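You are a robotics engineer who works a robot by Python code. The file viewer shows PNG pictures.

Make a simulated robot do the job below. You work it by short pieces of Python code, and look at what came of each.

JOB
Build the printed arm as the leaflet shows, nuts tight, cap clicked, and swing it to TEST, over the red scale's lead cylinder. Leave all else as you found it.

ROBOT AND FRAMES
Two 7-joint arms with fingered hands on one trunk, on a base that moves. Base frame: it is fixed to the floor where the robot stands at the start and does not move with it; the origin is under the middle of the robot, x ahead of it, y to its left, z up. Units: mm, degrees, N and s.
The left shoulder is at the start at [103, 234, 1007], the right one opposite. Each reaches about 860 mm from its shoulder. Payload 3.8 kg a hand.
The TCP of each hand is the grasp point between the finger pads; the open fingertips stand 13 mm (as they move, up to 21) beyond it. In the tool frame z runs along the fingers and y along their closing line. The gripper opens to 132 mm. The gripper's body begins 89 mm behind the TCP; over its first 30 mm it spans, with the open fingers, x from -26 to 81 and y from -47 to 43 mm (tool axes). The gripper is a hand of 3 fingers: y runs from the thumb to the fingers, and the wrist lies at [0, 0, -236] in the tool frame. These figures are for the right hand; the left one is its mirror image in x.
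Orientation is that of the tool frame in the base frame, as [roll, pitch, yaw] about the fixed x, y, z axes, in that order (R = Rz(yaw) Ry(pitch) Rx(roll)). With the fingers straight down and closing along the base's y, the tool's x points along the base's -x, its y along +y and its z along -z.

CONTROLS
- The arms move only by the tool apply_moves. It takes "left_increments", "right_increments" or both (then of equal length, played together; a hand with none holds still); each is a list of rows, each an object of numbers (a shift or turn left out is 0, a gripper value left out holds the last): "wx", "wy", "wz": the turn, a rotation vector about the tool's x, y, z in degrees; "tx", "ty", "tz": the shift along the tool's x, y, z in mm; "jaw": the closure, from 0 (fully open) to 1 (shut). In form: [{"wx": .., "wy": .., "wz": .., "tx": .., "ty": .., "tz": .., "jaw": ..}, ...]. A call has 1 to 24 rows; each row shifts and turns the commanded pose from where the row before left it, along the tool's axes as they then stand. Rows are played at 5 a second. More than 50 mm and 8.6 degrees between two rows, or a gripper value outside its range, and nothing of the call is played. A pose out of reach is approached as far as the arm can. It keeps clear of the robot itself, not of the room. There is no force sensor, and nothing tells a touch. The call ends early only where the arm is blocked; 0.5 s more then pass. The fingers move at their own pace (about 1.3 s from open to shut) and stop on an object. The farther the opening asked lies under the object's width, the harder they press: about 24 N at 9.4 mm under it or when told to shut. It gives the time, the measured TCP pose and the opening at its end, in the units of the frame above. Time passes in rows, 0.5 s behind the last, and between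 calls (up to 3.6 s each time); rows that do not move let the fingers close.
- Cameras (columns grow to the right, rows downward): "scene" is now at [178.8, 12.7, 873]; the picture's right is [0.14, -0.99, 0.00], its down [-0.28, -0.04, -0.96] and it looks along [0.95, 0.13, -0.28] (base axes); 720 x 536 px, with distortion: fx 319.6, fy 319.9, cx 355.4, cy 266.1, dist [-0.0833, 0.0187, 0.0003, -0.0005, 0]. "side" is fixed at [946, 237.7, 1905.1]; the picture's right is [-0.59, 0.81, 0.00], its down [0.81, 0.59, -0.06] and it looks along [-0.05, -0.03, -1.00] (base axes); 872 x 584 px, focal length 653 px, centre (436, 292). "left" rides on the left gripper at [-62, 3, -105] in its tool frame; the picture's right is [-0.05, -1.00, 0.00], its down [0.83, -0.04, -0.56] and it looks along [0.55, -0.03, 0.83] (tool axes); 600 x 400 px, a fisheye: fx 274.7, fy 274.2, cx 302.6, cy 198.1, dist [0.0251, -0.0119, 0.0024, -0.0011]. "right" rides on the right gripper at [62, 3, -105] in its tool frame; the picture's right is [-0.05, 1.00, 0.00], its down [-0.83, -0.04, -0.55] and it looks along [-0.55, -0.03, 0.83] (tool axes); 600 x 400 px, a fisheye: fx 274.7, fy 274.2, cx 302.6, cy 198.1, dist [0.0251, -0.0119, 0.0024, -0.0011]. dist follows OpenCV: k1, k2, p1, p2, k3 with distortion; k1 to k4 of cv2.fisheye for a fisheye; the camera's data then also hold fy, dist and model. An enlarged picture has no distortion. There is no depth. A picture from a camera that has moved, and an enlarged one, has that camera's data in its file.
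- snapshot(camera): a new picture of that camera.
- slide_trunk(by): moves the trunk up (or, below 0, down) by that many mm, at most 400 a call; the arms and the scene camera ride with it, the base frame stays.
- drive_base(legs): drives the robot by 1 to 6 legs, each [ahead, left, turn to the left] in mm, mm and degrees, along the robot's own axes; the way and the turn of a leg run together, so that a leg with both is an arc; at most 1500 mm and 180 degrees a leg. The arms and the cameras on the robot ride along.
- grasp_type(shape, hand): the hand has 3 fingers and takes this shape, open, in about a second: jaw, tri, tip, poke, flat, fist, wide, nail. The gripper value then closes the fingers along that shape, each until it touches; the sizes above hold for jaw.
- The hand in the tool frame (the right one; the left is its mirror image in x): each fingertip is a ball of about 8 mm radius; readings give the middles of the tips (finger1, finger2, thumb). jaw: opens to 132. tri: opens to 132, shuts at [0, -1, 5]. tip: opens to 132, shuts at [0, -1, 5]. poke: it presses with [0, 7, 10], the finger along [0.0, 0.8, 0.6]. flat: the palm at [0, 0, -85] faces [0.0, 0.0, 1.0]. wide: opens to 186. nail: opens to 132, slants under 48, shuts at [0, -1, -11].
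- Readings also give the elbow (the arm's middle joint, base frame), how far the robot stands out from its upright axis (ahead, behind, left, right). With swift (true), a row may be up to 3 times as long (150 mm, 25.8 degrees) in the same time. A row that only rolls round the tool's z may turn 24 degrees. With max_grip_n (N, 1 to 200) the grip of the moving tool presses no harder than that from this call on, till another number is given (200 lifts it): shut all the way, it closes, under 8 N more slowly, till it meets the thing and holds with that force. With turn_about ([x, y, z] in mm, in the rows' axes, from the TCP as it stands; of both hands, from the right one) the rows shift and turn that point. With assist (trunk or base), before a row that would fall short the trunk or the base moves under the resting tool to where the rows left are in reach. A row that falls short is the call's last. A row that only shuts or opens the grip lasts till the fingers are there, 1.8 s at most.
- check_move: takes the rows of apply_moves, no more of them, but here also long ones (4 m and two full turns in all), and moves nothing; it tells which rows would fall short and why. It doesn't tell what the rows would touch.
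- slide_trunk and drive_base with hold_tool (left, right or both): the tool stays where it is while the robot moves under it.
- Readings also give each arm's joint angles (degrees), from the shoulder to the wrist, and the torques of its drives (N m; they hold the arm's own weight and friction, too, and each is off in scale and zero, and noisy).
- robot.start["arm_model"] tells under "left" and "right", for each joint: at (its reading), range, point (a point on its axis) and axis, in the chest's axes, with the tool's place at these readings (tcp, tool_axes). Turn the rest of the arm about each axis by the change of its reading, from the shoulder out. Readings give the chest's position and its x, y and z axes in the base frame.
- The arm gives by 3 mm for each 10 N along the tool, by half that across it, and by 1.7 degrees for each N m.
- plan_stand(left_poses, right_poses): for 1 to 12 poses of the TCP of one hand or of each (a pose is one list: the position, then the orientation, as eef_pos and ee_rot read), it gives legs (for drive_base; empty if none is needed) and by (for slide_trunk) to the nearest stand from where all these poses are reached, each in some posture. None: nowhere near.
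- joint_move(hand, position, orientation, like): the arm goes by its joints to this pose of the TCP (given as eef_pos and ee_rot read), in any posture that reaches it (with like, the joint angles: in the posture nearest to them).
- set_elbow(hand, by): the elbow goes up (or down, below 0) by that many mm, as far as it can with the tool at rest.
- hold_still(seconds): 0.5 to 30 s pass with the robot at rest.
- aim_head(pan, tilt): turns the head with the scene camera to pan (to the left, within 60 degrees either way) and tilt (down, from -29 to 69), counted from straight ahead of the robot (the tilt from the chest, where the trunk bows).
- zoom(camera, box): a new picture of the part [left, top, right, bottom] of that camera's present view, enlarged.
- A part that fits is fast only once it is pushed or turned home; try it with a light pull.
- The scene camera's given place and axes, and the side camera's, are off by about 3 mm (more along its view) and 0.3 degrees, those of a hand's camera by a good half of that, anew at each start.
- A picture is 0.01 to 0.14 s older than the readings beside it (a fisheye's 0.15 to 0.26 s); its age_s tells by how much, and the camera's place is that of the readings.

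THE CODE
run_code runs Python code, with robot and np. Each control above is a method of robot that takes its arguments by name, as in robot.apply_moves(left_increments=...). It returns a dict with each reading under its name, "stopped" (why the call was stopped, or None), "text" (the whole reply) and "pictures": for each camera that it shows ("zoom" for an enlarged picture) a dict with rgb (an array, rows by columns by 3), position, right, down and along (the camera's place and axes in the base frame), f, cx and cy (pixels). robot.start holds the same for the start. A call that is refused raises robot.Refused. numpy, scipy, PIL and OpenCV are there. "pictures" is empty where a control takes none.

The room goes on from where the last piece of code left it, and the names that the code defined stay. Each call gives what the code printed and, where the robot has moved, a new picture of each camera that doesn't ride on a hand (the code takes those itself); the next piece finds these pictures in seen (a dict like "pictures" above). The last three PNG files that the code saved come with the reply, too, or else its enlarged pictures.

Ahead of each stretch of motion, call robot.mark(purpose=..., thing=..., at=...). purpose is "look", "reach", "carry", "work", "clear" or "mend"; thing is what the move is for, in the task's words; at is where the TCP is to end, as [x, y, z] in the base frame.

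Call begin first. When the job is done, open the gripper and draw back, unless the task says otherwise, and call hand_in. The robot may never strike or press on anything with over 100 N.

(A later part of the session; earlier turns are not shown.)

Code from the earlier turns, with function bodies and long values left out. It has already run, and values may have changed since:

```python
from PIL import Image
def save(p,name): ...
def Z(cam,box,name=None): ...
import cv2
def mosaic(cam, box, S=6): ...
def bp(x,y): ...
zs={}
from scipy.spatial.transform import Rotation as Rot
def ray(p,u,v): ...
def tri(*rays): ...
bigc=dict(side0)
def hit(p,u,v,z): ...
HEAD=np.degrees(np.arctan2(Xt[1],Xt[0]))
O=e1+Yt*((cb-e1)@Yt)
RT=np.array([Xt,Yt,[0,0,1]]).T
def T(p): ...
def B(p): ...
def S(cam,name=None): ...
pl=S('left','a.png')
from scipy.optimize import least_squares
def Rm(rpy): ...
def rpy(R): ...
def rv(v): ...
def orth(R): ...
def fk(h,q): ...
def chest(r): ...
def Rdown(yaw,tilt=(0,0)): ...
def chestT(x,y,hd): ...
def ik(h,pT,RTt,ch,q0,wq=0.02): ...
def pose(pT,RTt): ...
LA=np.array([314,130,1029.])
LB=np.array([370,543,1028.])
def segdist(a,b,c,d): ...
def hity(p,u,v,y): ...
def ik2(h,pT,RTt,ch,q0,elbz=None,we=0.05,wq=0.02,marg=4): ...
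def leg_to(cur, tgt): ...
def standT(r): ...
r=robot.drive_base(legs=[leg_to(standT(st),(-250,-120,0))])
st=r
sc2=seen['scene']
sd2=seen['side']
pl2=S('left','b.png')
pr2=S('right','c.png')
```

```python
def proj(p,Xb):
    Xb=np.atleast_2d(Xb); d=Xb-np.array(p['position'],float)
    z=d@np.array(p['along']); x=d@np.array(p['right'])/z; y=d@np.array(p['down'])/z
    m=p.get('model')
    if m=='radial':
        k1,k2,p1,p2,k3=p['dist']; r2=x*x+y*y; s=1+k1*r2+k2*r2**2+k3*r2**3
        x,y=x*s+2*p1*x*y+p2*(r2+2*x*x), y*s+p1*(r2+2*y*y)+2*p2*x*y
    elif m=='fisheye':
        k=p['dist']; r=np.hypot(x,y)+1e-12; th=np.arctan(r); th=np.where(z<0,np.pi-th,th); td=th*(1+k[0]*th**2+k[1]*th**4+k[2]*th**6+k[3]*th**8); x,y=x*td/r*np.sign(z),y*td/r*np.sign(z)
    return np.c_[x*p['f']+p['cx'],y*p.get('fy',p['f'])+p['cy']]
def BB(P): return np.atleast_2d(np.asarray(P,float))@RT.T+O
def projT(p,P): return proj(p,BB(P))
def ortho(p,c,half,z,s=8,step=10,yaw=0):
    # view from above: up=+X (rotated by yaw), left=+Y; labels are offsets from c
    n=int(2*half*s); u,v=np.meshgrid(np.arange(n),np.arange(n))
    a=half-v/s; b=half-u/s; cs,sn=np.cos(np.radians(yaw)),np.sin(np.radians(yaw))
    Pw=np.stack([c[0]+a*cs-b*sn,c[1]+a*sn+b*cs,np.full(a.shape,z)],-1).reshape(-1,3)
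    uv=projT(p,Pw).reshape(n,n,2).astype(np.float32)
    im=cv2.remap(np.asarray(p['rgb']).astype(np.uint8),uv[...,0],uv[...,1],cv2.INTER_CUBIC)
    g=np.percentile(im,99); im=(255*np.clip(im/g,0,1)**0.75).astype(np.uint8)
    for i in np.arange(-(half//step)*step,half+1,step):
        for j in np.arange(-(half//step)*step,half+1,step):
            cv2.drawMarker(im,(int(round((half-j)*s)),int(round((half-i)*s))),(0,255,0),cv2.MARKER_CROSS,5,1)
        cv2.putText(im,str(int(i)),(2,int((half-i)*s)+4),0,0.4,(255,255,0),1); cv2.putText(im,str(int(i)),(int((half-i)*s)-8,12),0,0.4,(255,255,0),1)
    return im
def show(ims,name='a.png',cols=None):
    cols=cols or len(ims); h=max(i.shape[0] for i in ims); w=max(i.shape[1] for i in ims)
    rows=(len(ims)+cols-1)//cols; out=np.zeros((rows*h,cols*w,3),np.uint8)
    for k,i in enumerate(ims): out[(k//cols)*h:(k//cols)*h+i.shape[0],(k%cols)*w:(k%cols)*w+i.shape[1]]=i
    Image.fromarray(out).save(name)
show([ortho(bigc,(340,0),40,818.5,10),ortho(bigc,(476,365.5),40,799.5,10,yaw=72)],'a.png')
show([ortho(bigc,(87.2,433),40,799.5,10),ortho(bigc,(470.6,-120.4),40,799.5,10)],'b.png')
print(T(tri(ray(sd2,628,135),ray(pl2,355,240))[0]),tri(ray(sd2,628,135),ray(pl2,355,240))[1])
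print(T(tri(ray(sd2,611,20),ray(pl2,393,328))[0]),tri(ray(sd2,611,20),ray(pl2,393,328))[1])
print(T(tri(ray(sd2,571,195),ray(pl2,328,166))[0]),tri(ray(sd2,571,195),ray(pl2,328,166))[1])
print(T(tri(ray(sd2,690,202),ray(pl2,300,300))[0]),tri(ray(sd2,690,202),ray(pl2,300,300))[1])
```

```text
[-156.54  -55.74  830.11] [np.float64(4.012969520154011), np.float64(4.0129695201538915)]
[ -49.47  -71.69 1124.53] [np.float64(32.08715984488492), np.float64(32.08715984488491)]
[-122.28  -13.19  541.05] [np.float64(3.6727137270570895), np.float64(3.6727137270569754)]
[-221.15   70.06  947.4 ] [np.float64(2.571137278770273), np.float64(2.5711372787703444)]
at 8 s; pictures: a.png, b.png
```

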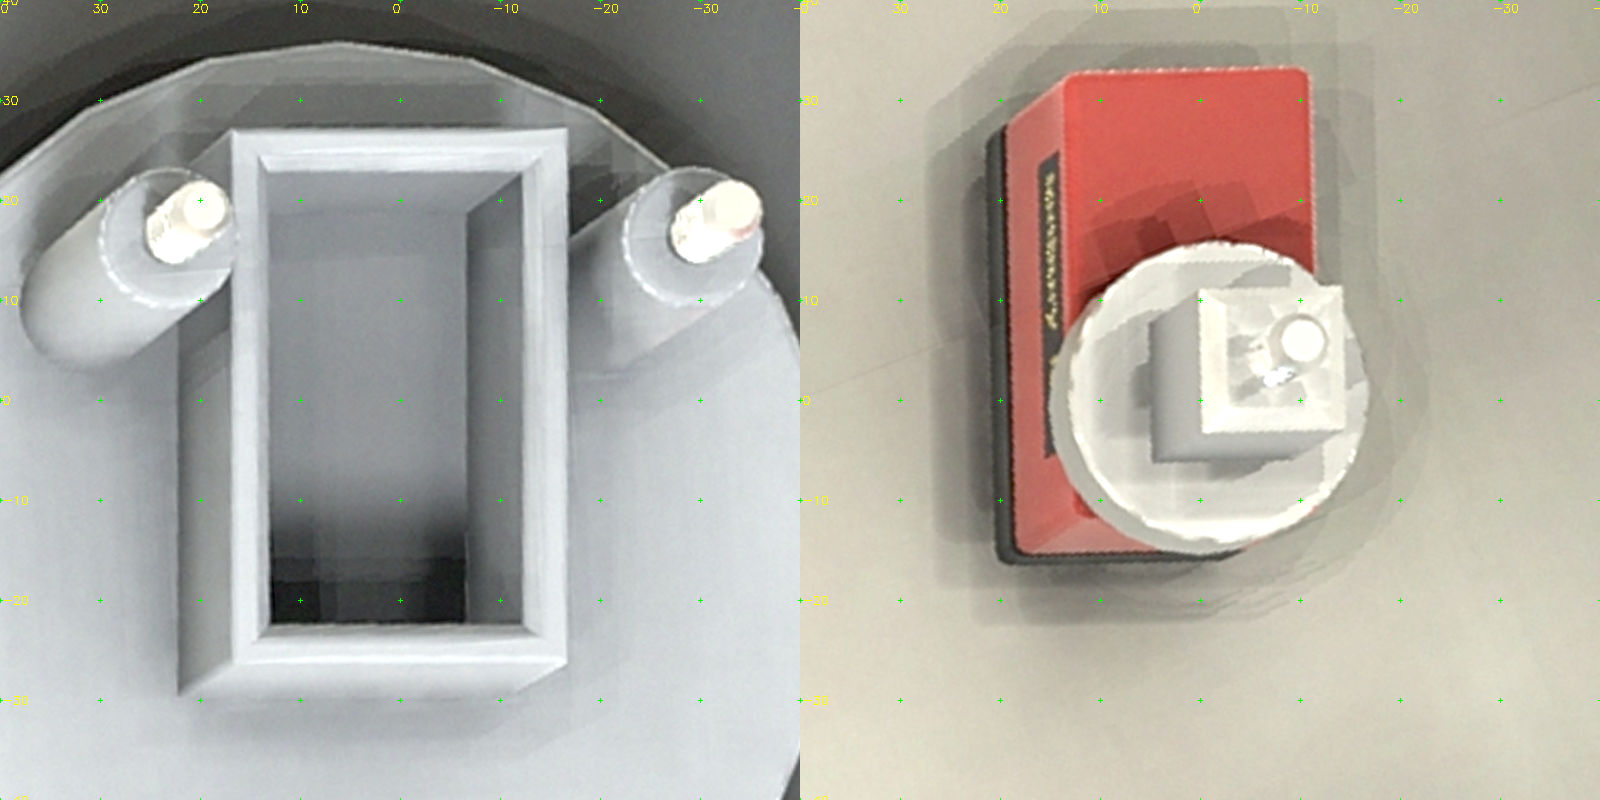

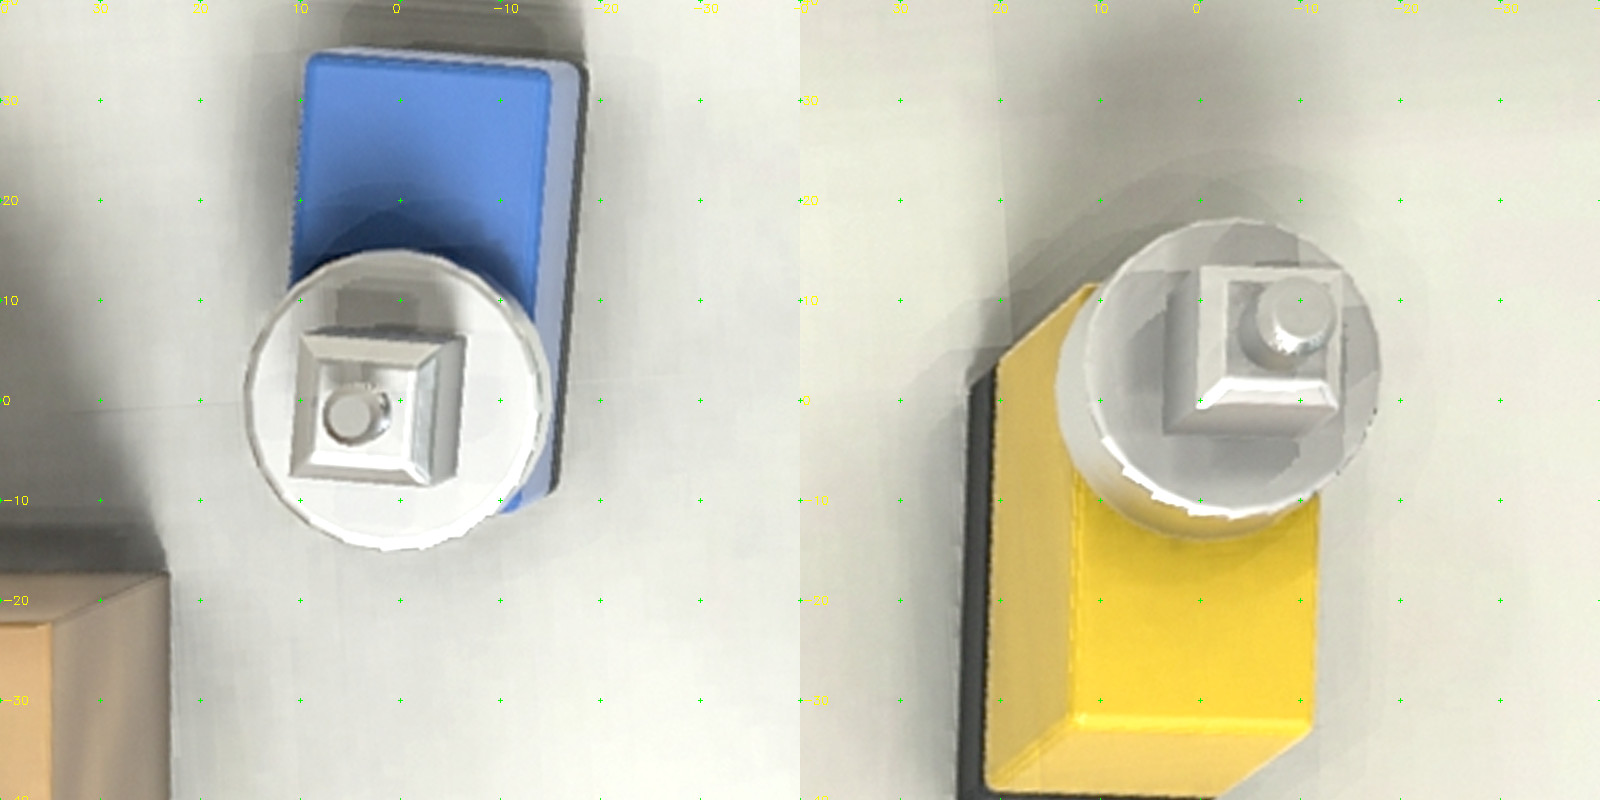

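```python
CMD={}
def meas(h,r=None):
    r=r or st
    return T(r[h+'_eef_pos']), RT.T@Rm(r[h+'_ee_rot'])
def sync(h=None):
    for k in ([h] if h else ['left','right']): CMD[k]=meas(k)
def yawof(R): return np.degrees(np.arctan2(-R[0,1],R[1,1]))
def rep(h):
    p,R=meas(h); cp,cR=CMD[h]
    print(h,'p',p.round(1),'yaw %.1f'%yawof(R),'zax',R[:,2].round(3),'err',(p-cp).round(1),np.degrees(Rot.from_matrix(R@cR.T).as_rotvec()).round(1),'w',st[h+'_grip_width'],'t',st['time'],'stopped',st['stopped'])
    print('   q',st[h+'_joint angles'],'elb',T(st[h+'_elbow']).round(0),'tips',st[h+'_fingertips'])
def drive(*tg):
    global st
    cur=standT(st); legs=[]
    for t in tg: legs.append(leg_to(cur,t)); cur=t
    st=robot.drive_base(legs=legs); sync(); print('stand',standT(st),st['stopped'],st['text'].split('head pan')[1])
def head(p):
    global st
    s=standT(st); c=np.array([s[0],s[1],0])+rv([0,0,s[2]])@np.array([190,0,1087.])
    d=np.array(p,float)-c; pan=np.degrees(np.arctan2(d[1],d[0]))-s[2]; tilt=np.degrees(np.arctan2(-d[2],np.hypot(*d[:2])))
    st=robot.aim_head(pan=float(np.clip(pan,-60,60)),tilt=float(np.clip(tilt,-29,69))); print('head',st['head pan, tilt'])
def mark(purpose,thing,at): robot.mark(purpose=purpose,thing=thing,at=[float(x) for x in B(at)])
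mark('reach','red servo',[476,365,816])
drive((-140,150,-30))
head([260,0,830])
st=robot.grasp_type(shape='tip',hand='left'); rep('left'); rep('right')
```

```text
stand [-142.07  144.93  -30.09] None , tilt: [7.8, 16.3]
head [18.4, 46.5]
left p [ 341.7  112.3 1173.6] yaw -30.0 zax [ 0. -0. -1.] err [-0.6  0.   0.3] [-0.  -0.1 -0. ] w 132.1 t 13.3 stopped None
   q [97.3, 62.7, -50.5, 95.1, -74.6, 115.1, -30.7] elb [ 308.  380. 1275.] tips [[-11.4, 74.0, 4.7], [11.8, 74.6, 4.7], [-0.5, -75.4, 3.6]]
right p [ 116.  -208.2 1100. ] yaw -29.8 zax [ 0. -0. -1.] err [-0.5  0.1  0.1] [0. 0. 0.] w 132.0 t 13.3 stopped None
   q [84.3, 58.4, -43.1, 109.9, 100.4, -113.3, -18.4] elb [-104. -367. 1216.] tips [[11.5, 73.9, 5.1], [-12.0, 73.4, 4.9], [0.0, -74.9, 4.1]]
at 13 s; pictures: scene, side
```

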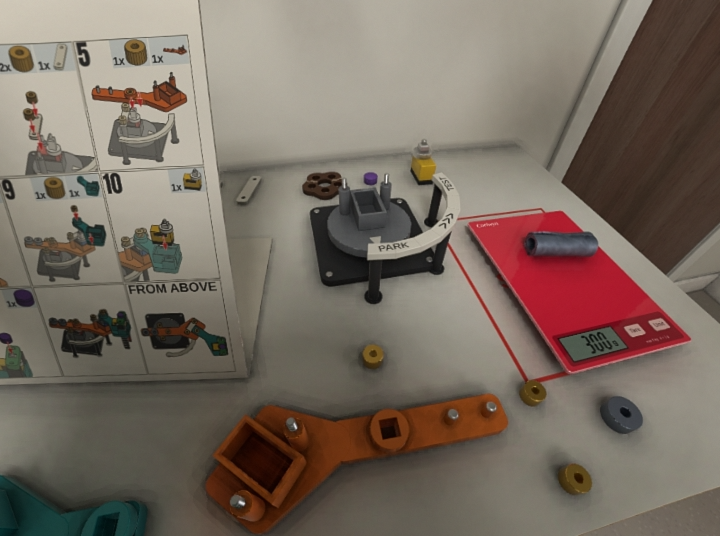

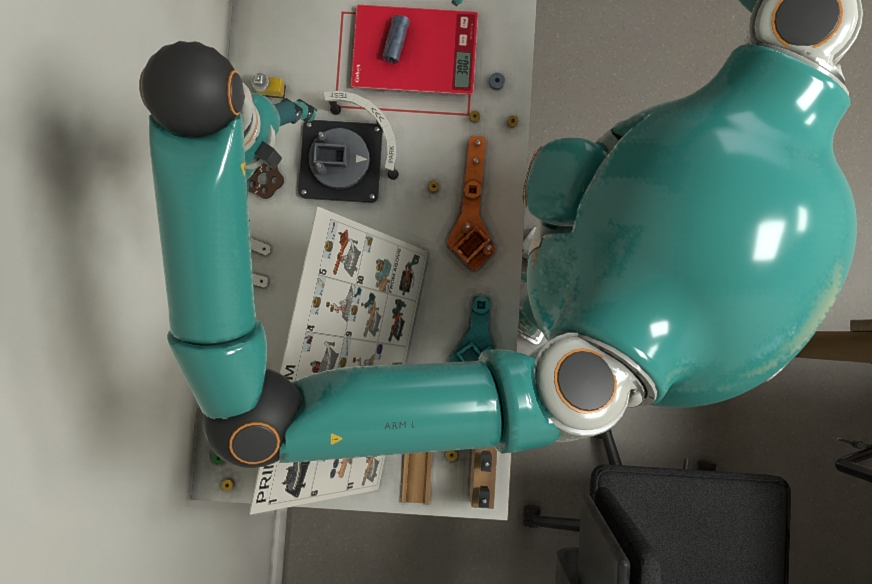

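```python
sc3=seen['scene']
Z('scene',[20,270,245,385],'a.png'); Z('scene',[0,160,225,300],'b.png'); Z('scene',[0,30,220,185],'c.png')
zs['J']=Z('scene',[310,165,430,254])
print(T(sc3['position']))
```

```text
[  29.5   76.5 1040.9]
at 13 s; pictures: a.png, b.png, c.png
```

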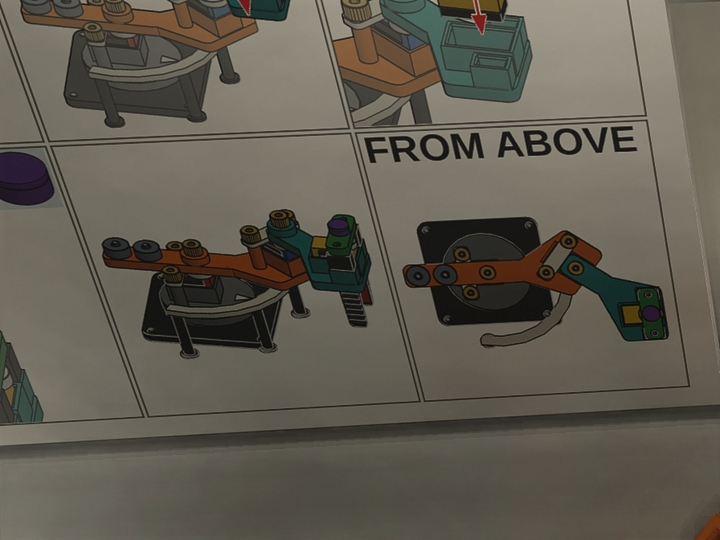

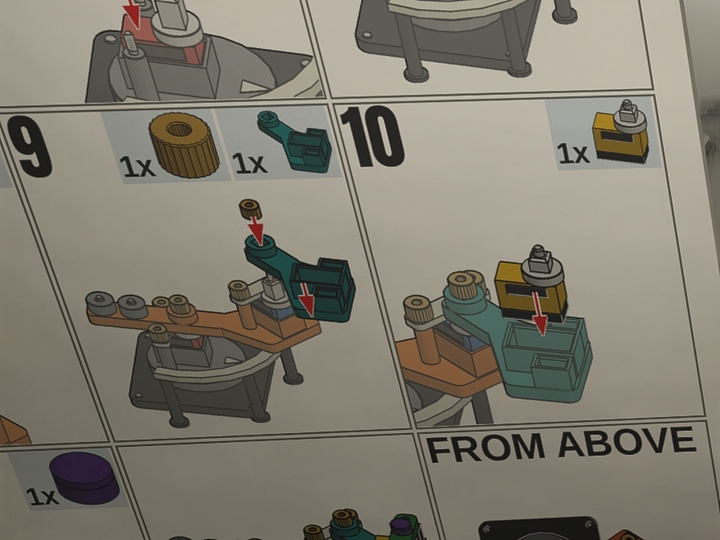

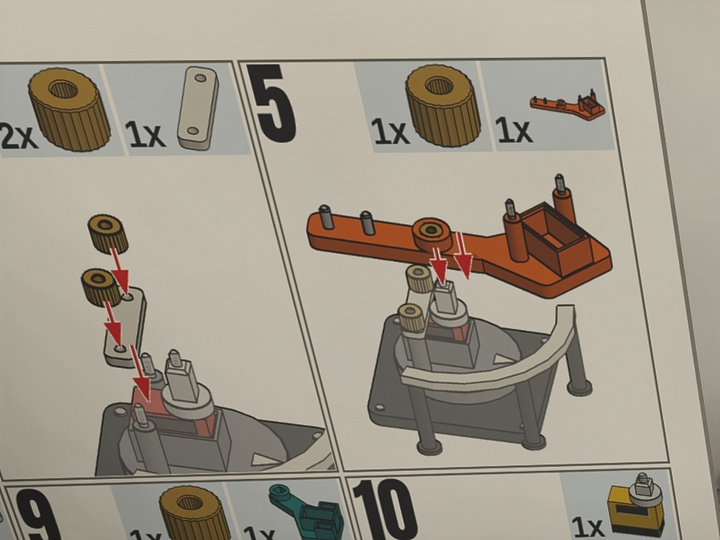

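```python
from scipy.interpolate import PchipInterpolator
JAW={'left':0.0,'right':0.0}
def jawfor(w): return float(np.clip(1-w/132.,0,1))
def yawtilt(R):
    z=-R[:,2]; ax=np.cross([0,0,1.],z); s=np.linalg.norm(ax)
    t=np.zeros(3) if s<1e-9 else ax/s*np.degrees(np.arcsin(s))
    return yawof(rv(-t)@R), t[:2]
YAW={}
def path(h,wps,vmax=42,wmax=8.0,n=None,ease=True,start=None):
    """wps: list of (p,yaw,tilt or None). yaw is unwrapped relative to nearest of the current. returns list of (p,R)"""
    p0,R0=start or CMD[h]; y0,t0=yawtilt(R0)
    if h in YAW: y0=y0+360*np.round((YAW[h]-y0)/360)
    K=[np.r_[p0,y0,t0]]
    for w in wps:
        y=K[-1][3] if len(w)<2 or w[1] is None else w[1]
        t=K[-1][4:] if len(w)<3 or w[2] is None else w[2]
        K.append(np.r_[w[0],y,t])
    K=np.array(K,float)
    def cost(D): return np.maximum(np.linalg.norm(D[:,:3],axis=1)/vmax,np.linalg.norm(D[:,3:],axis=1)/wmax)
    s=np.r_[0,np.cumsum(np.maximum(cost(np.diff(K,axis=0)),1e-4))]
    f=PchipInterpolator(s,K); ss=np.linspace(0,s[-1],600); D=f(ss); L=np.r_[0,np.cumsum(cost(np.diff(D,axis=0))+1e-9)]
    if n is None: n=int(np.ceil(L[-1]+(1.0 if ease and L[-1]>1.5 else 0)-1e-3)); n=max(n,1)
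    w=np.ones(n)
    if ease and n>=3: w[0]=0.55; w[-1]=0.45
    u=np.cumsum(w)/w.sum()*L[-1]
    X=f(np.interp(u,L,ss)); X[-1]=K[-1]
    return [(x[:3],Rdown(x[3],x[4:])) for x in X], K[-1][3]
def torows(h,poses,jaw=None):
    p,R=CMD[h]; rows=[]
    for i,(q,Q) in enumerate(poses):
        t=R.T@(q-p); w=np.degrees(Rot.from_matrix(R.T@Q).as_rotvec())
        row=dict(tx=float(t[0]),ty=float(t[1]),tz=float(t[2]),wx=float(w[0]),wy=float(w[1]),wz=float(w[2]))
        if jaw is not None:
            j=jaw[i] if hasattr(jaw,'__len__') else jaw
            if j is not None: row['jaw']=float(j)
        rows.append(row); p,R=q,Q
    return rows
def play(h,poses,jaw=None,quiet=False,**kw):
    global st
    rows=torows(h,poses,jaw)
    for i in range(0,len(rows),24):
        st=robot.apply_moves(**{h+'_increments':rows[i:i+24]},**kw)
        CMD[h]=poses[min(i+24,len(rows))-1]
        extra=st['text'].split('head pan')[1].split('\n')[1:]
        if st['stopped'] or any(e.strip() and not e.startswith('at ') for e in extra):
            print('!!',st['stopped'],extra)
            if st['stopped'] or 'short' in ' '.join(extra): rep(h); raise RuntimeError('move stopped')
    for r_ in rows:
        if 'jaw' in r_: JAW[h]=r_['jaw']
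    if not quiet: rep(h)
def go(h,wps,jaw=None,vmax=42,wmax=8.0,n=None,ease=True,quiet=False,**kw):
    poses,y=path(h,wps,vmax,wmax,n,ease); play(h,poses,jaw,quiet,**kw); YAW[h]=y
def chk(h,wps,**kw):
    poses,y=path(h,wps,**kw); rows=torows(h,poses)
    if len(rows)>24: poses,y=path(h,wps,n=24); rows=torows(h,poses)
    print(len(rows),robot.check_move(**{h+'_increments':rows})['text']); return poses
def chnow():
    cp,cR=chest(st); return T(cp),RT.T@cR
def sim(h,poses,q=None,every=3,ch=None):
    q=np.array(st[h+'_joint angles'],float) if q is None else q; ch=ch or chnow()
    for i,(p,R) in enumerate(poses):
        q,e,pts=ik2(h,p,R,ch,q,marg=0.5)
        if i%every==0 or i==len(poses)-1: print(i,p.round(0),q.round(0),round(e,1),'elb',pts[3].round(0),'clr',segdist(pts[3],pts[5],LA,LB).round(0))
    return q
sync(); YAW['left']=-30; YAW['right']=-30
ps=chk('left',[([470,355,1090],150),([476,365.5,900],162),([476,365.5,816],162)])
sim('left',ps)
```

```text
24 every row is in reach
left fingertips at the last pose, as now bent (base frame): [[1116.0, -8.0, 812.0], [1122.0, -31.0, 812.0], [1263.0, 18.0, 812.0]]
0 [ 346.  120. 1174.] [ 97.  64. -51.  95. -74. 114. -26.] 0.0 elb [ 308.  387. 1279.] clr 253.0
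3 [ 369.  164. 1172.] [ 96.  71. -53.  96. -74. 113.  -3.] 0.0 elb [ 298.  426. 1282.] clr 260.0
6 [ 391.  207. 1169.] [ 95.  78. -54.  95. -73. 112.  20.] 0.0 elb [ 286.  460. 1284.] clr 266.0
9 [ 414.  249. 1162.] [ 93.  84. -56.  93. -74. 111.  42.] 0.0 elb [ 272.  488. 1285.] clr 272.0
12 [ 435.  291. 1149.] [ 91.  88. -59.  91. -75. 108.  64.] 0.0 elb [ 259.  510. 1284.] clr 277.0
15 [ 456.  330. 1126.] [ 88.  92. -61.  88. -76. 104.  87.] 0.0 elb [ 247.  528. 1281.] clr 278.0
18 [ 473.  360. 1052.] [ 80.  95. -66.  89. -77.  93. 109.] 0.0 elb [ 238.  545. 1267.] clr 249.0
21 [476. 366. 893.] [ 65.  90. -73.  89. -82.  71. 116.] 0.0 elb [ 251.  541. 1220.] clr 139.0
23 [476. 366. 816.] [ 60.  84. -76.  85. -85.  63. 116.] 0.0 elb [ 262.  529. 1184.] clr 84.0
at 13 s; pictures: scene, side
```

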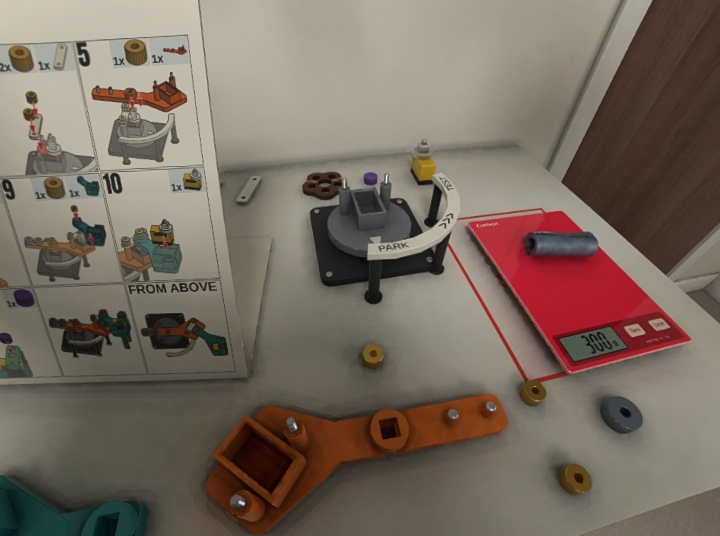

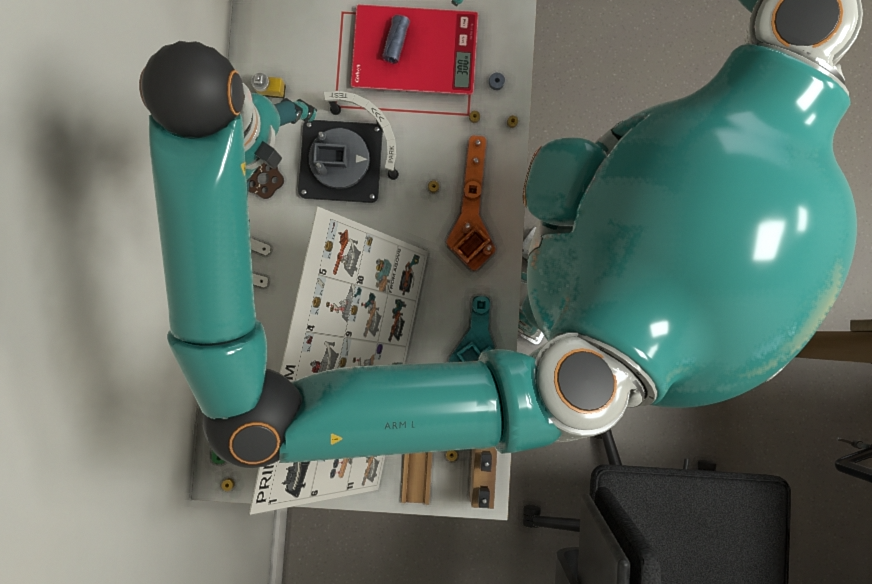

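```python
mark('reach','red servo',[476,365.5,816])
go('left',[([465,345,1100],145),([476,365.5,930],162)],jaw=jawfor(45),wmax=8.4)
def zoomat(cam,P,half,base=None):
    base=base or S(cam)
    P=np.array(P,float); c=T(base['position']); d=P-c; dist=np.linalg.norm(d)
    uv=projT(base,P)[0]; H,W=base['rgb'].shape[:2]
    depth=dist if base.get('model')=='fisheye' else d@(RT.T@np.array(base['along']))
    r=half/depth*base['f']
    r=min(r,min(W,H)/2-1)
    u=np.clip(uv[0],r,W-r); v=np.clip(uv[1],r,H-r)
    return Z(cam,[float(u-r),float(v-r),float(u+r),float(v+r)])
def enh(p,gamma=0.75):
    im=np.asarray(p['rgb']).astype(float); g=np.percentile(im,99.5); return (255*np.clip(im/g,0,1)**gamma).astype(np.uint8).copy()
b=S('left'); z1=zoomat('left',[476,365.5,810],45,b)
im=enh(z1)
for P_ in [(475.6,365.5,837)]:
    u=projT(z1,P_)[0]; cv2.drawMarker(im,(int(u[0]),int(u[1])),(0,255,0),cv2.MARKER_CROSS,9,1); print(u)
show([enh(b),im],'a.png'); print({a:c for a,c in z1.items() if a!='rgb'})
```

```text
left p [474.4 366.9 931.1] yaw 162.3 zax [-0.  0. -1.] err [-1.6  1.4  1.1] [0.3 0.2 0.3] w 42.8 t 19.7 stopped None
   q [82.3, 93.1, -89.2, 90.8, -76.8, 71.7, 114.8] elb [ 246.  536. 1254.] tips [[-11.7, 30.2, 5.8], [11.9, 30.1, 5.2], [0.4, -30.4, 3.6]]
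[298.62 372.34]
{'position': array([1174.3,   59.2, 1036.1]), 'right': array([ 0.95,  0.3 , -0.  ]), 'down': array([ 0.25, -0.79,  0.55]), 'along': array([ 0.17, -0.53, -0.83]), 'f': 1375.0, 'cx': 313.6, 'cy': 771.0, 'age_s': 0.226}
at 20 s; pictures: scene, side, a.png
```

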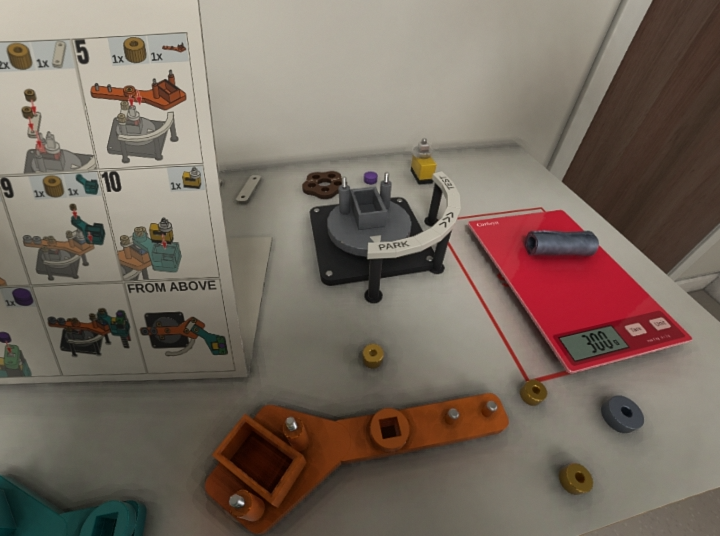

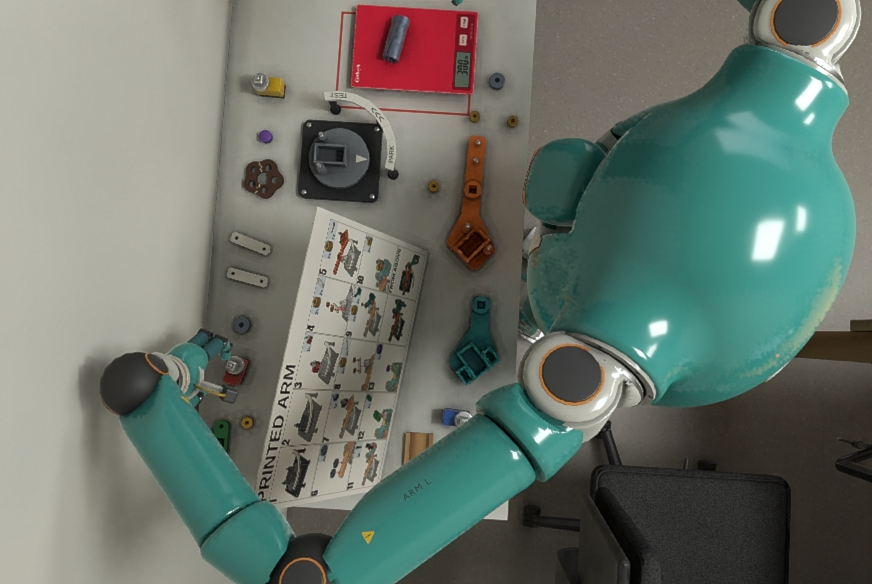

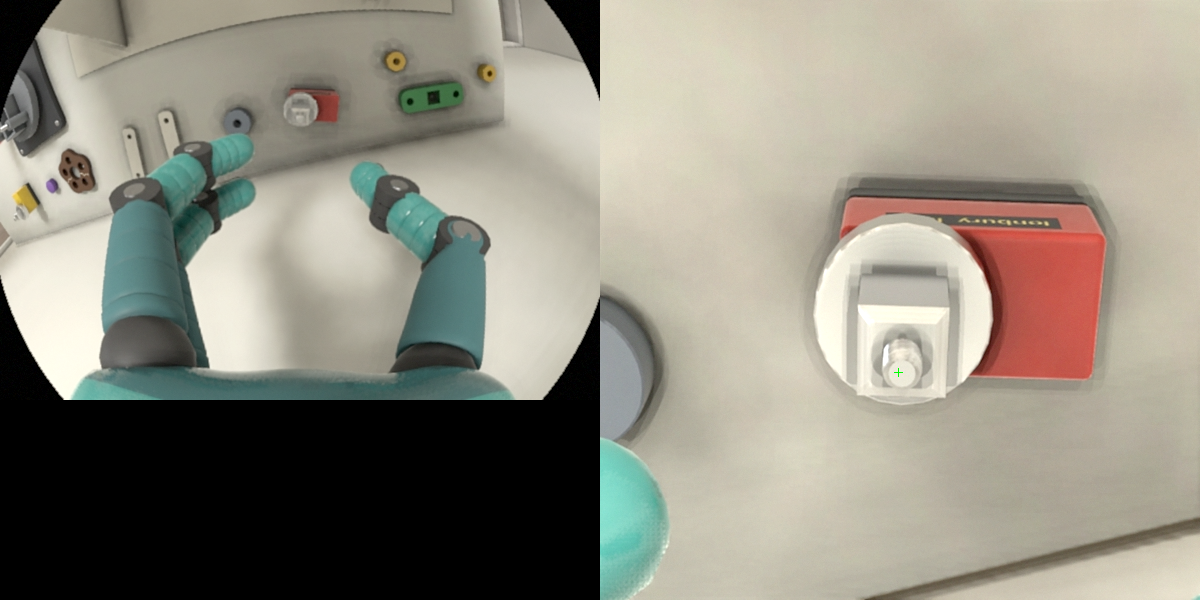

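```python
obs={}  # pictures kept for calibration
obs['L1']=b; 
for nm,P_ in [('nutE',(456,464,777)),('nutF',(480.6,571,777)),('green',(499,500,777)),('w2',(478,298,777)),('straps',(470,190,771))]:
    obs['L1'+nm]=zoomat('left',P_,45,b)
obs['L1red']=z1
def hitT(p,u,v,z): return T(hit(p,u,v,z))
red=hitT(z1,302,374,837); print(red)
sync('left')
yv=rv([0,0,162])@np.array([0,1,0.])
tgt=np.array([red[0],red[1],764.5+56.5])-0.9*yv
go('left',[(tgt+[0,0,30],162,(0,0)),(tgt,162)],vmax=30)
b=S('left'); z2=zoomat('left',[476,365.5,810],45,b); show([enh(z2)],'a.png')
```

```text
[475.95 365.93 837.  ]
left p [475.4 364.5 819.8] yaw 161.7 zax [ 0.   -0.01 -1.  ] err [-0.8 -2.3 -1.2] [-0.4 -0.2 -0.3] w 42.8 t 21.1 stopped None
   q [73.1, 84.9, -94.4, 85.5, -78.8, 57.0, 114.4] elb [ 266.  518. 1213.] tips [[-11.7, 30.2, 5.8], [11.9, 30.1, 5.2], [0.4, -30.4, 3.6]]
at 21 s; pictures: scene, side, a.png
```

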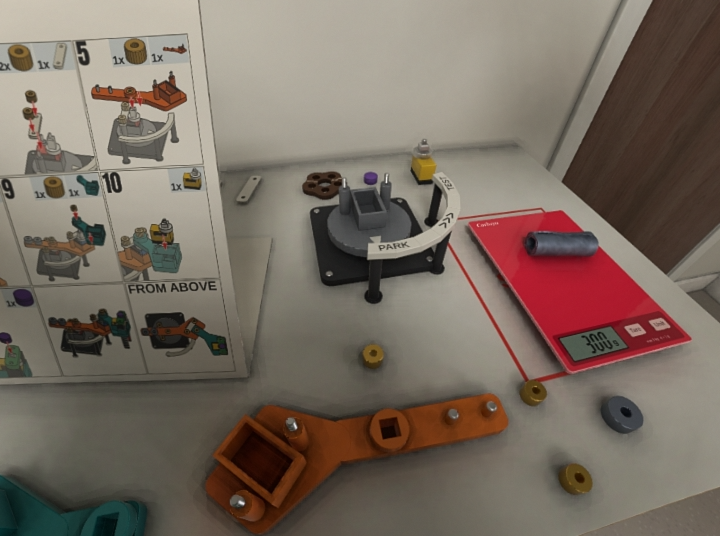

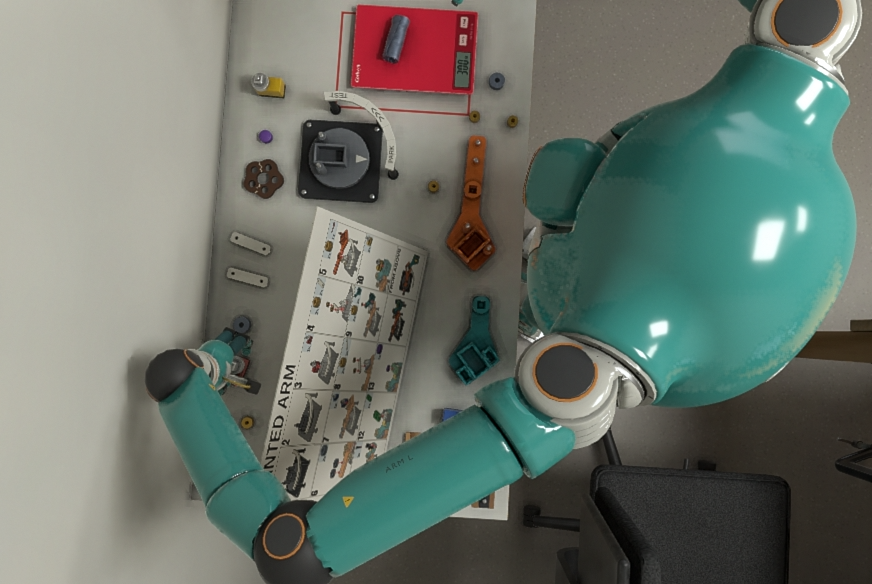

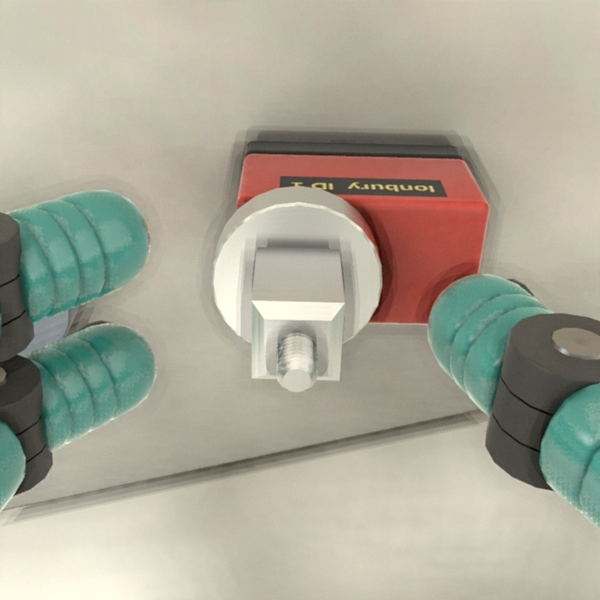

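```python
def Tdir(v): return RT.T@np.asarray(v,float)
def intool(h,P,r=None):
    p,R=meas(h,r); return R.T@(np.asarray(P,float)-p)
def triT(*obs_):
    X,e=tri(*[ray(p,*q) for p,q in obs_]); return T(X),np.round(e,2)
print(triT((z1,(302,374)),(z2,(295,379))),triT((bigc,(291,2196)),(z2,(295,379))))
def pnp(obs_,p0,R0,free=(0,1,2,3,4,5),verbose=True):
    # obs_: list of (pic, model point, (u,v)); pose in table frame
    free=list(free)
    def pose_(x):
        d=np.zeros(6); d[free]=x; return p0+d[:3], rv(d[3:])@R0
    def f(x):
        p,R=pose_(x); return np.concatenate([projT(pic,p+R@np.array(m,float))[0]-uv for pic,m,uv in obs_])
    s=least_squares(f,np.zeros(len(free))); p,R=pose_(s.x)
    if verbose: print('pnp',p.round(2),'rot',np.degrees(Rot.from_matrix(R).as_rotvec()).round(2),'res',s.fun.round(1))
    return p,R
ob=[(z2,(0,0,72.5),(295,379)),(z2,(-7,7,61),(251,301)),(z2,(7,7,61),(345,303)),(z2,(-7,-7,61),(250,377)),(z2,(7,-7,61),(340,379)),(z2,(-7,7,41.5),(257,249)),(z2,(7,7,41.5),(340,251))]
p,R=pnp(ob,np.array([476,365.5,764.5]),rv([0,0,72]),free=(0,1,2,5))
print(intool('left',p+R@[0,0,51.5]))
def line(im,pic,P,col=(0,255,0),closed=False):
    uv=projT(pic,P); cv2.polylines(im,[np.round(uv*16).astype(np.int32)],closed,col,1,cv2.LINE_AA,4)
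def circ(c,r,z,n=48): a=np.linspace(0,2*np.pi,n+1); return np.c_[c[0]+r*np.cos(a),c[1]+r*np.sin(a),np.full(n+1,z)]
def rect(x0,x1,y0,y1,z): return np.array([[x0,y0,z],[x1,y0,z],[x1,y1,z],[x0,y1,z],[x0,y0,z]],float)
SERVO=[rect(-10.2,35,-12.35,12.35,0),rect(-10.2,35,-12.35,12.35,35),circ((0,0),15,41.5),rect(-7,7,-7,7,41.5),rect(-7,7,-7,7,61),circ((0,0),2.3,72.5)]
def draw(im,pic,model,p,R,col=(0,255,0)):
    for c in model: line(im,pic,c@R.T+p,col)
    return im
def balls(im,pic,h):
    p,R=meas(h); c=T(pic['position'])
    for t in st[h+'_fingertips']:
        q=p+R@np.array(t); d=(q-c)/np.linalg.norm(q-c); a=np.cross(d,[0,0,1]); a/=np.linalg.norm(a); b_=np.cross(d,a); an=np.linspace(0,6.283,40)[:,None]
        line(im,pic,q+8*(a*np.cos(an)+b_*np.sin(an)),(255,0,255))
    return im
show([balls(draw(enh(z2),z2,SERVO,p,R),z2,'left')],'a.png')
```

```text
(array([479.8 , 364.34, 823.95]), array([0.43, 0.43])) (array([478.37, 365.21, 827.15]), array([0.99, 0.99]))
pnp [476.85 364.92 756.7 ] rot [ 0.    0.   73.04] res [ 1.5  2.8  1.2 -0.4 -1.3  0.2  2.  -0.2 -2.1  0.2  0.4 -1.7 -2.  -1.3]
[ 1.17 -0.88 11.6 ]
at 21 s; pictures: a.png
```

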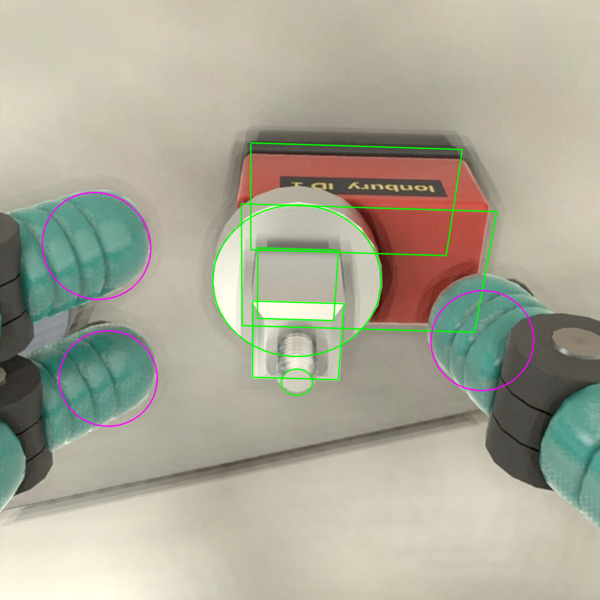

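```python
rs=robot.snapshot(camera='left'); print(rs['text'][:600]); b=rs['pictures']['left']
z3=zoomat('left',[476,365.5,810],45,b)
print(z3['position'],z2['position'],z3['age_s'])
show([draw(enh(z3),z3,SERVO,np.array([476,365.5,764.5]),rv([0,0,72]))],'a.png')
```

```text
taken
[1171.9   58.8  924.9] [1171.9   58.8  924.9] 0.233
at 21 s; pictures: a.png
```

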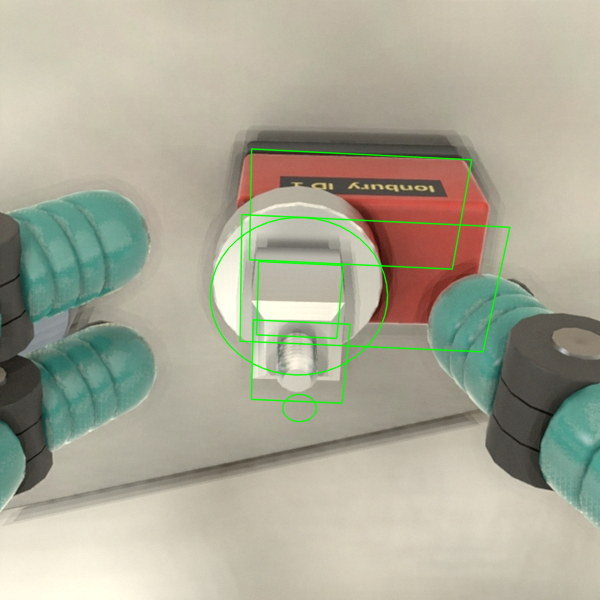

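```python
st=robot.hold_still(seconds=0.5); rep('left')
b=S('left'); z3=zoomat('left',[476,365.5,810],45,b)
print(z3['position'],z2['position'],z3['age_s'])
show([draw(enh(z3),z3,SERVO,np.array([476,365.5,764.5]),rv([0,0,72]))],'a.png')
```

```text
left p [475.4 364.2 820.1] yaw 161.7 zax [ 0.   -0.01 -1.  ] err [-0.8 -2.6 -0.9] [-0.4 -0.2 -0.3] w 42.8 t 21.6 stopped None
   q [73.2, 84.9, -94.4, 85.6, -78.8, 57.0, 114.4] elb [ 272.  521. 1212.] tips [[-11.7, 30.2, 5.8], [11.9, 30.1, 5.2], [0.4, -30.4, 3.6]]
[1171.6   58.7  925.2] [1171.9   58.8  924.9] 0.245
at 22 s; pictures: scene, side, a.png
```

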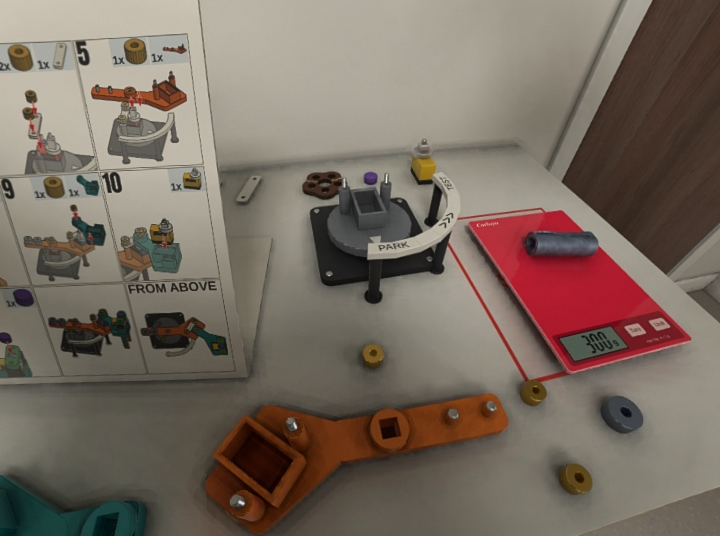

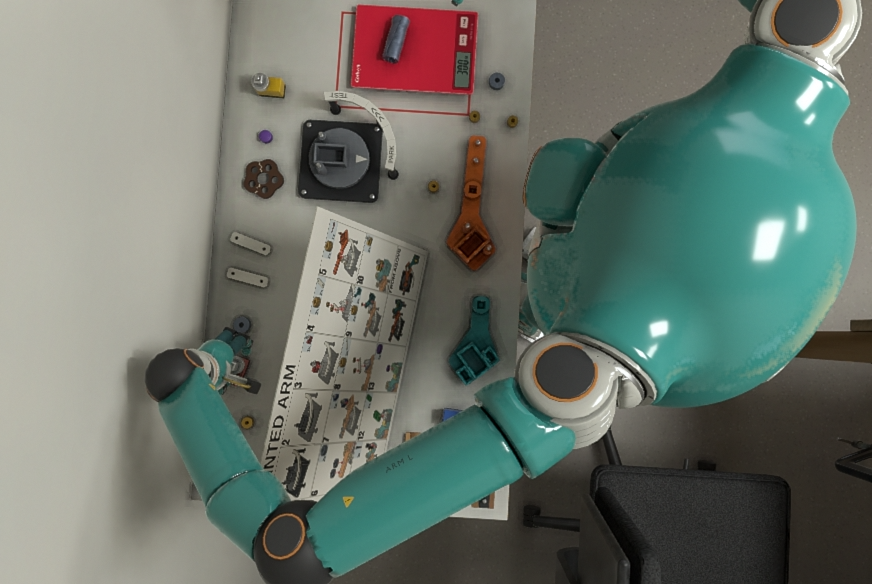

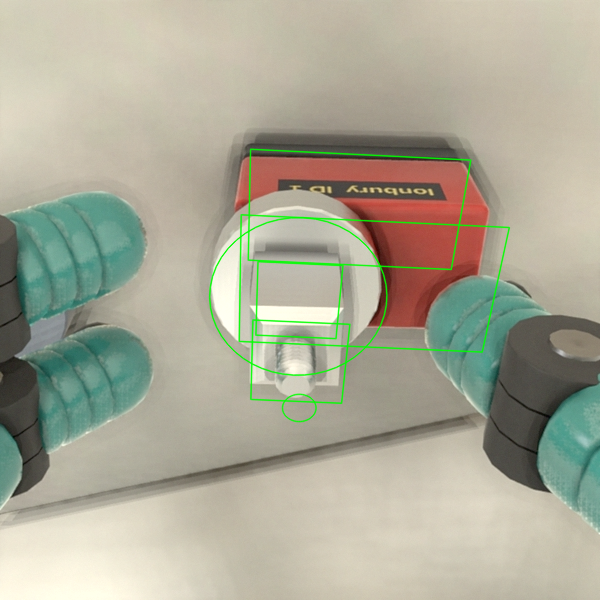

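```python
from scipy.ndimage import map_coordinates, gaussian_filter
def prep(pic,sig=1.0):
    if '_g' not in pic:
        im=np.asarray(pic['rgb']).astype(np.float32); im=np.sqrt(im+4)*14
        pic['_g']=np.stack([gaussian_filter(im[...,k],sig) for k in range(3)],-1)
    return pic['_g']
def resample(c,ds=0.7):
    c=np.asarray(c,float); P=[];D=[]
    for a,b in zip(c[:-1],c[1:]):
        L=np.linalg.norm(b-a)
        if L<1e-9: continue
        n=max(1,int(round(L/ds))); t=(np.arange(n)+0.5)/n
        if L>4: t=0.08+0.84*t
        P.append(a+(b-a)*t[:,None]); D.append(np.tile((b-a)/L,(n,1)))
    return np.vstack(P),np.vstack(D)
def edges(pic,P,D,search,thr=1.2):
    g=prep(pic); uv=projT(pic,P); t=projT(pic,P+0.1*D)-uv; t/=np.linalg.norm(t,axis=1)[:,None]+1e-12; n=np.c_[-t[:,1],t[:,0]]
    s=np.arange(-search-1,search+1.01,0.5); acc=0
    for o in (-1.5,0,1.5):
        X=uv[:,None,:]+n[:,None,:]*s[None,:,None]+o*t[:,None,:]
        acc=acc+np.stack([map_coordinates(g[...,k],[X[...,1]-0.5,X[...,0]-0.5],order=1,mode='nearest') for k in range(3)],-1)/3
    G=np.linalg.norm(acc[:,2:]-acc[:,:-2],axis=-1); s=s[1:-1]
    loc=np.zeros_like(G,bool); loc[:,1:-1]=(G[:,1:-1]>=G[:,2:])&(G[:,1:-1]>=G[:,:-2])
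    sc=np.where(loc,np.minimum(G,12)**0.7*np.exp(-0.5*(s/(0.7*search))**2),0); k=np.clip(sc.argmax(1),1,len(s)-2); i=np.arange(len(P))
    a,b_,c=G[i,k-1],G[i,k],G[i,k+1]; off=0.5*0.5*(a-c)/np.minimum(a-2*b_+c,-1e-6)
    H,W=g.shape[:2]
    ok=(b_>thr)&(sc.max(1)>0)&(uv[:,0]>3)&(uv[:,0]<W-3)&(uv[:,1]>3)&(uv[:,1]<H-3)
    return uv+n*(s[k]+np.clip(off,-.5,.5))[:,None],n,ok
def teal(pic,uv):
    im=np.asarray(pic['rgb']).astype(float); H,W=im.shape[:2]
    if '_t' not in pic:
        m=((im[...,1]>im[...,0]*1.25+6)&(im[...,2]>im[...,0]*1.15+4)&(im[...,2]<im[...,1]*1.25)).astype(np.uint8); pic['_t']=cv2.dilate(m,np.ones((7,7),np.uint8))
    return pic['_t'][np.clip(uv[:,1].astype(int),0,H-1),np.clip(uv[:,0].astype(int),0,W-1)]>0
def efit(views,p0,R0,free=(0,1,2,5),search=(10,6,4,3,2),noteal=True,verbose=True,prior=None):
    # views: list of (pic, curves)
    free=list(free); V=[]
    for pic,cs in views:
        PD=[resample(c) for c in cs]; V.append((pic,np.vstack([a for a,_ in PD]),np.vstack([d for _,d in PD])))
    p0=np.array(p0,float); x=np.zeros(len(free))
    def pose_(x):
        d=np.zeros(6); d[free]=x; return p0+d[:3], rv(d[3:])@R0
    for s_ in search:
        p,R=pose_(x); E=[]
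        for pic,P,D in V:
            e,n,ok=edges(pic,P@R.T+p,D@R.T,s_)
            if noteal: ok&=~teal(pic,e)
            E.append((pic,P[ok],e[ok],n[ok]))
        def f(x):
            p,R=pose_(x); r=[((projT(pic,P@R.T+p)-e)*n).sum(1) for pic,P,e,n in E if len(P)]
            if prior is not None: r.append(x*np.asarray(prior))
            return np.concatenate(r)
        s=least_squares(f,x,loss='cauchy',f_scale=max(0.6,s_/5)); x=s.x
    p,R=pose_(x)
    if verbose:
        y,t=yawtilt(R@Rdown(0)); print('fit',p.round(2),'yaw %.2f'%y,'tilt',t.round(2),'n',len(s.fun),'/',sum(len(v[1]) for v in V),'med %.2f'%np.median(np.abs(s.fun)))
    return p,R
def arc(c,r,z,a0,a1,n=None):
    n=n or max(4,int(abs(a1-a0)/7)); a=np.radians(np.linspace(a0,a1,n+1)); return np.c_[c[0]+r*np.cos(a),c[1]+r*np.sin(a),np.full(n+1,z)]
def seg(a,b): return np.array([a,b],float)
vis=[arc((0,0),15,41.5,-35,215),seg((-7,7,61),(7,7,61)),seg((-7,7,61),(-7,7,41.5)),seg((7,7,61),(7,7,41.5)),seg((-7,7,61),(-7,-7,61)),seg((7,7,61),(7,-7,61))]
p,R=efit([(z3,vis)],[476.8,364.9,757.7],rv([0,0,73]),search=(5,4,3,2,2))
print(intool('left',p+R@[0,0,51.5]))
show([draw(enh(z3),z3,SERVO,p,R)],'a.png')
```

```text
fit [476.01 365.1  759.65] yaw 73.49 tilt [0. 0.] n 205 / 221 med 0.27
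[ 0.21 -1.11  8.95]
at 22 s; pictures: a.png
```

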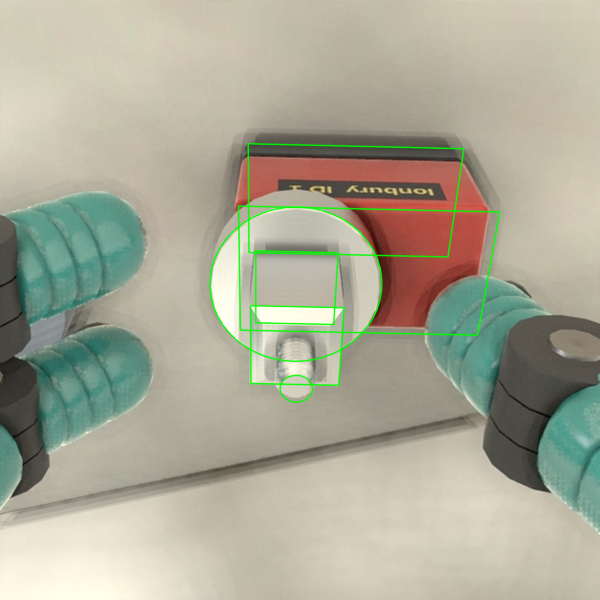

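```python
ZT=759.8; obs['L3red']=z3
sync('left'); pt,Rt=meas('left')
tgt=p+R@[0,0,51.5]-Rdown(163)@np.array([0,0.9,5.3])
poses,y=path('left',[(tgt,163,(0,0))],n=1); YAW['left']=y
play('left',poses+poses,jaw=[None,1.0],max_grip_n=18)
def settle(h='left',t=0.5):
    global st
    st=robot.hold_still(seconds=t)
b=S('left'); z4=zoomat('left',[476,365.5,805],45,b)
p4,R4=efit([(z4,vis)],p,R,search=(12,8,5,3,2,2))
print(intool('left',p4+R4@[0,0,51.5]))
show([balls(draw(enh(z4),z4,SERVO,p4,R4),z4,'left')],'a.png')
```

```text
left p [476.  365.4 817. ] yaw 163.2 zax [-0.  0. -1.] err [-0.3 -0.6  0.6] [0.2 0.2 0.2] w 9.3 t 23.3 stopped None
   q [72.9, 84.1, -94.5, 84.4, -78.6, 57.4, 115.3] elb [ 271.  512. 1211.] tips [[-12.1, 14.2, 5.6], [12.2, 13.9, 5.5], [-0.6, -14.2, 4.2]]
fit [476.35 366.18 761.39] yaw 72.57 tilt [0. 0.] n 132 / 221 med 0.45
[ 0.16 -0.88  4.11]
at 23 s; pictures: scene, side, a.png
```

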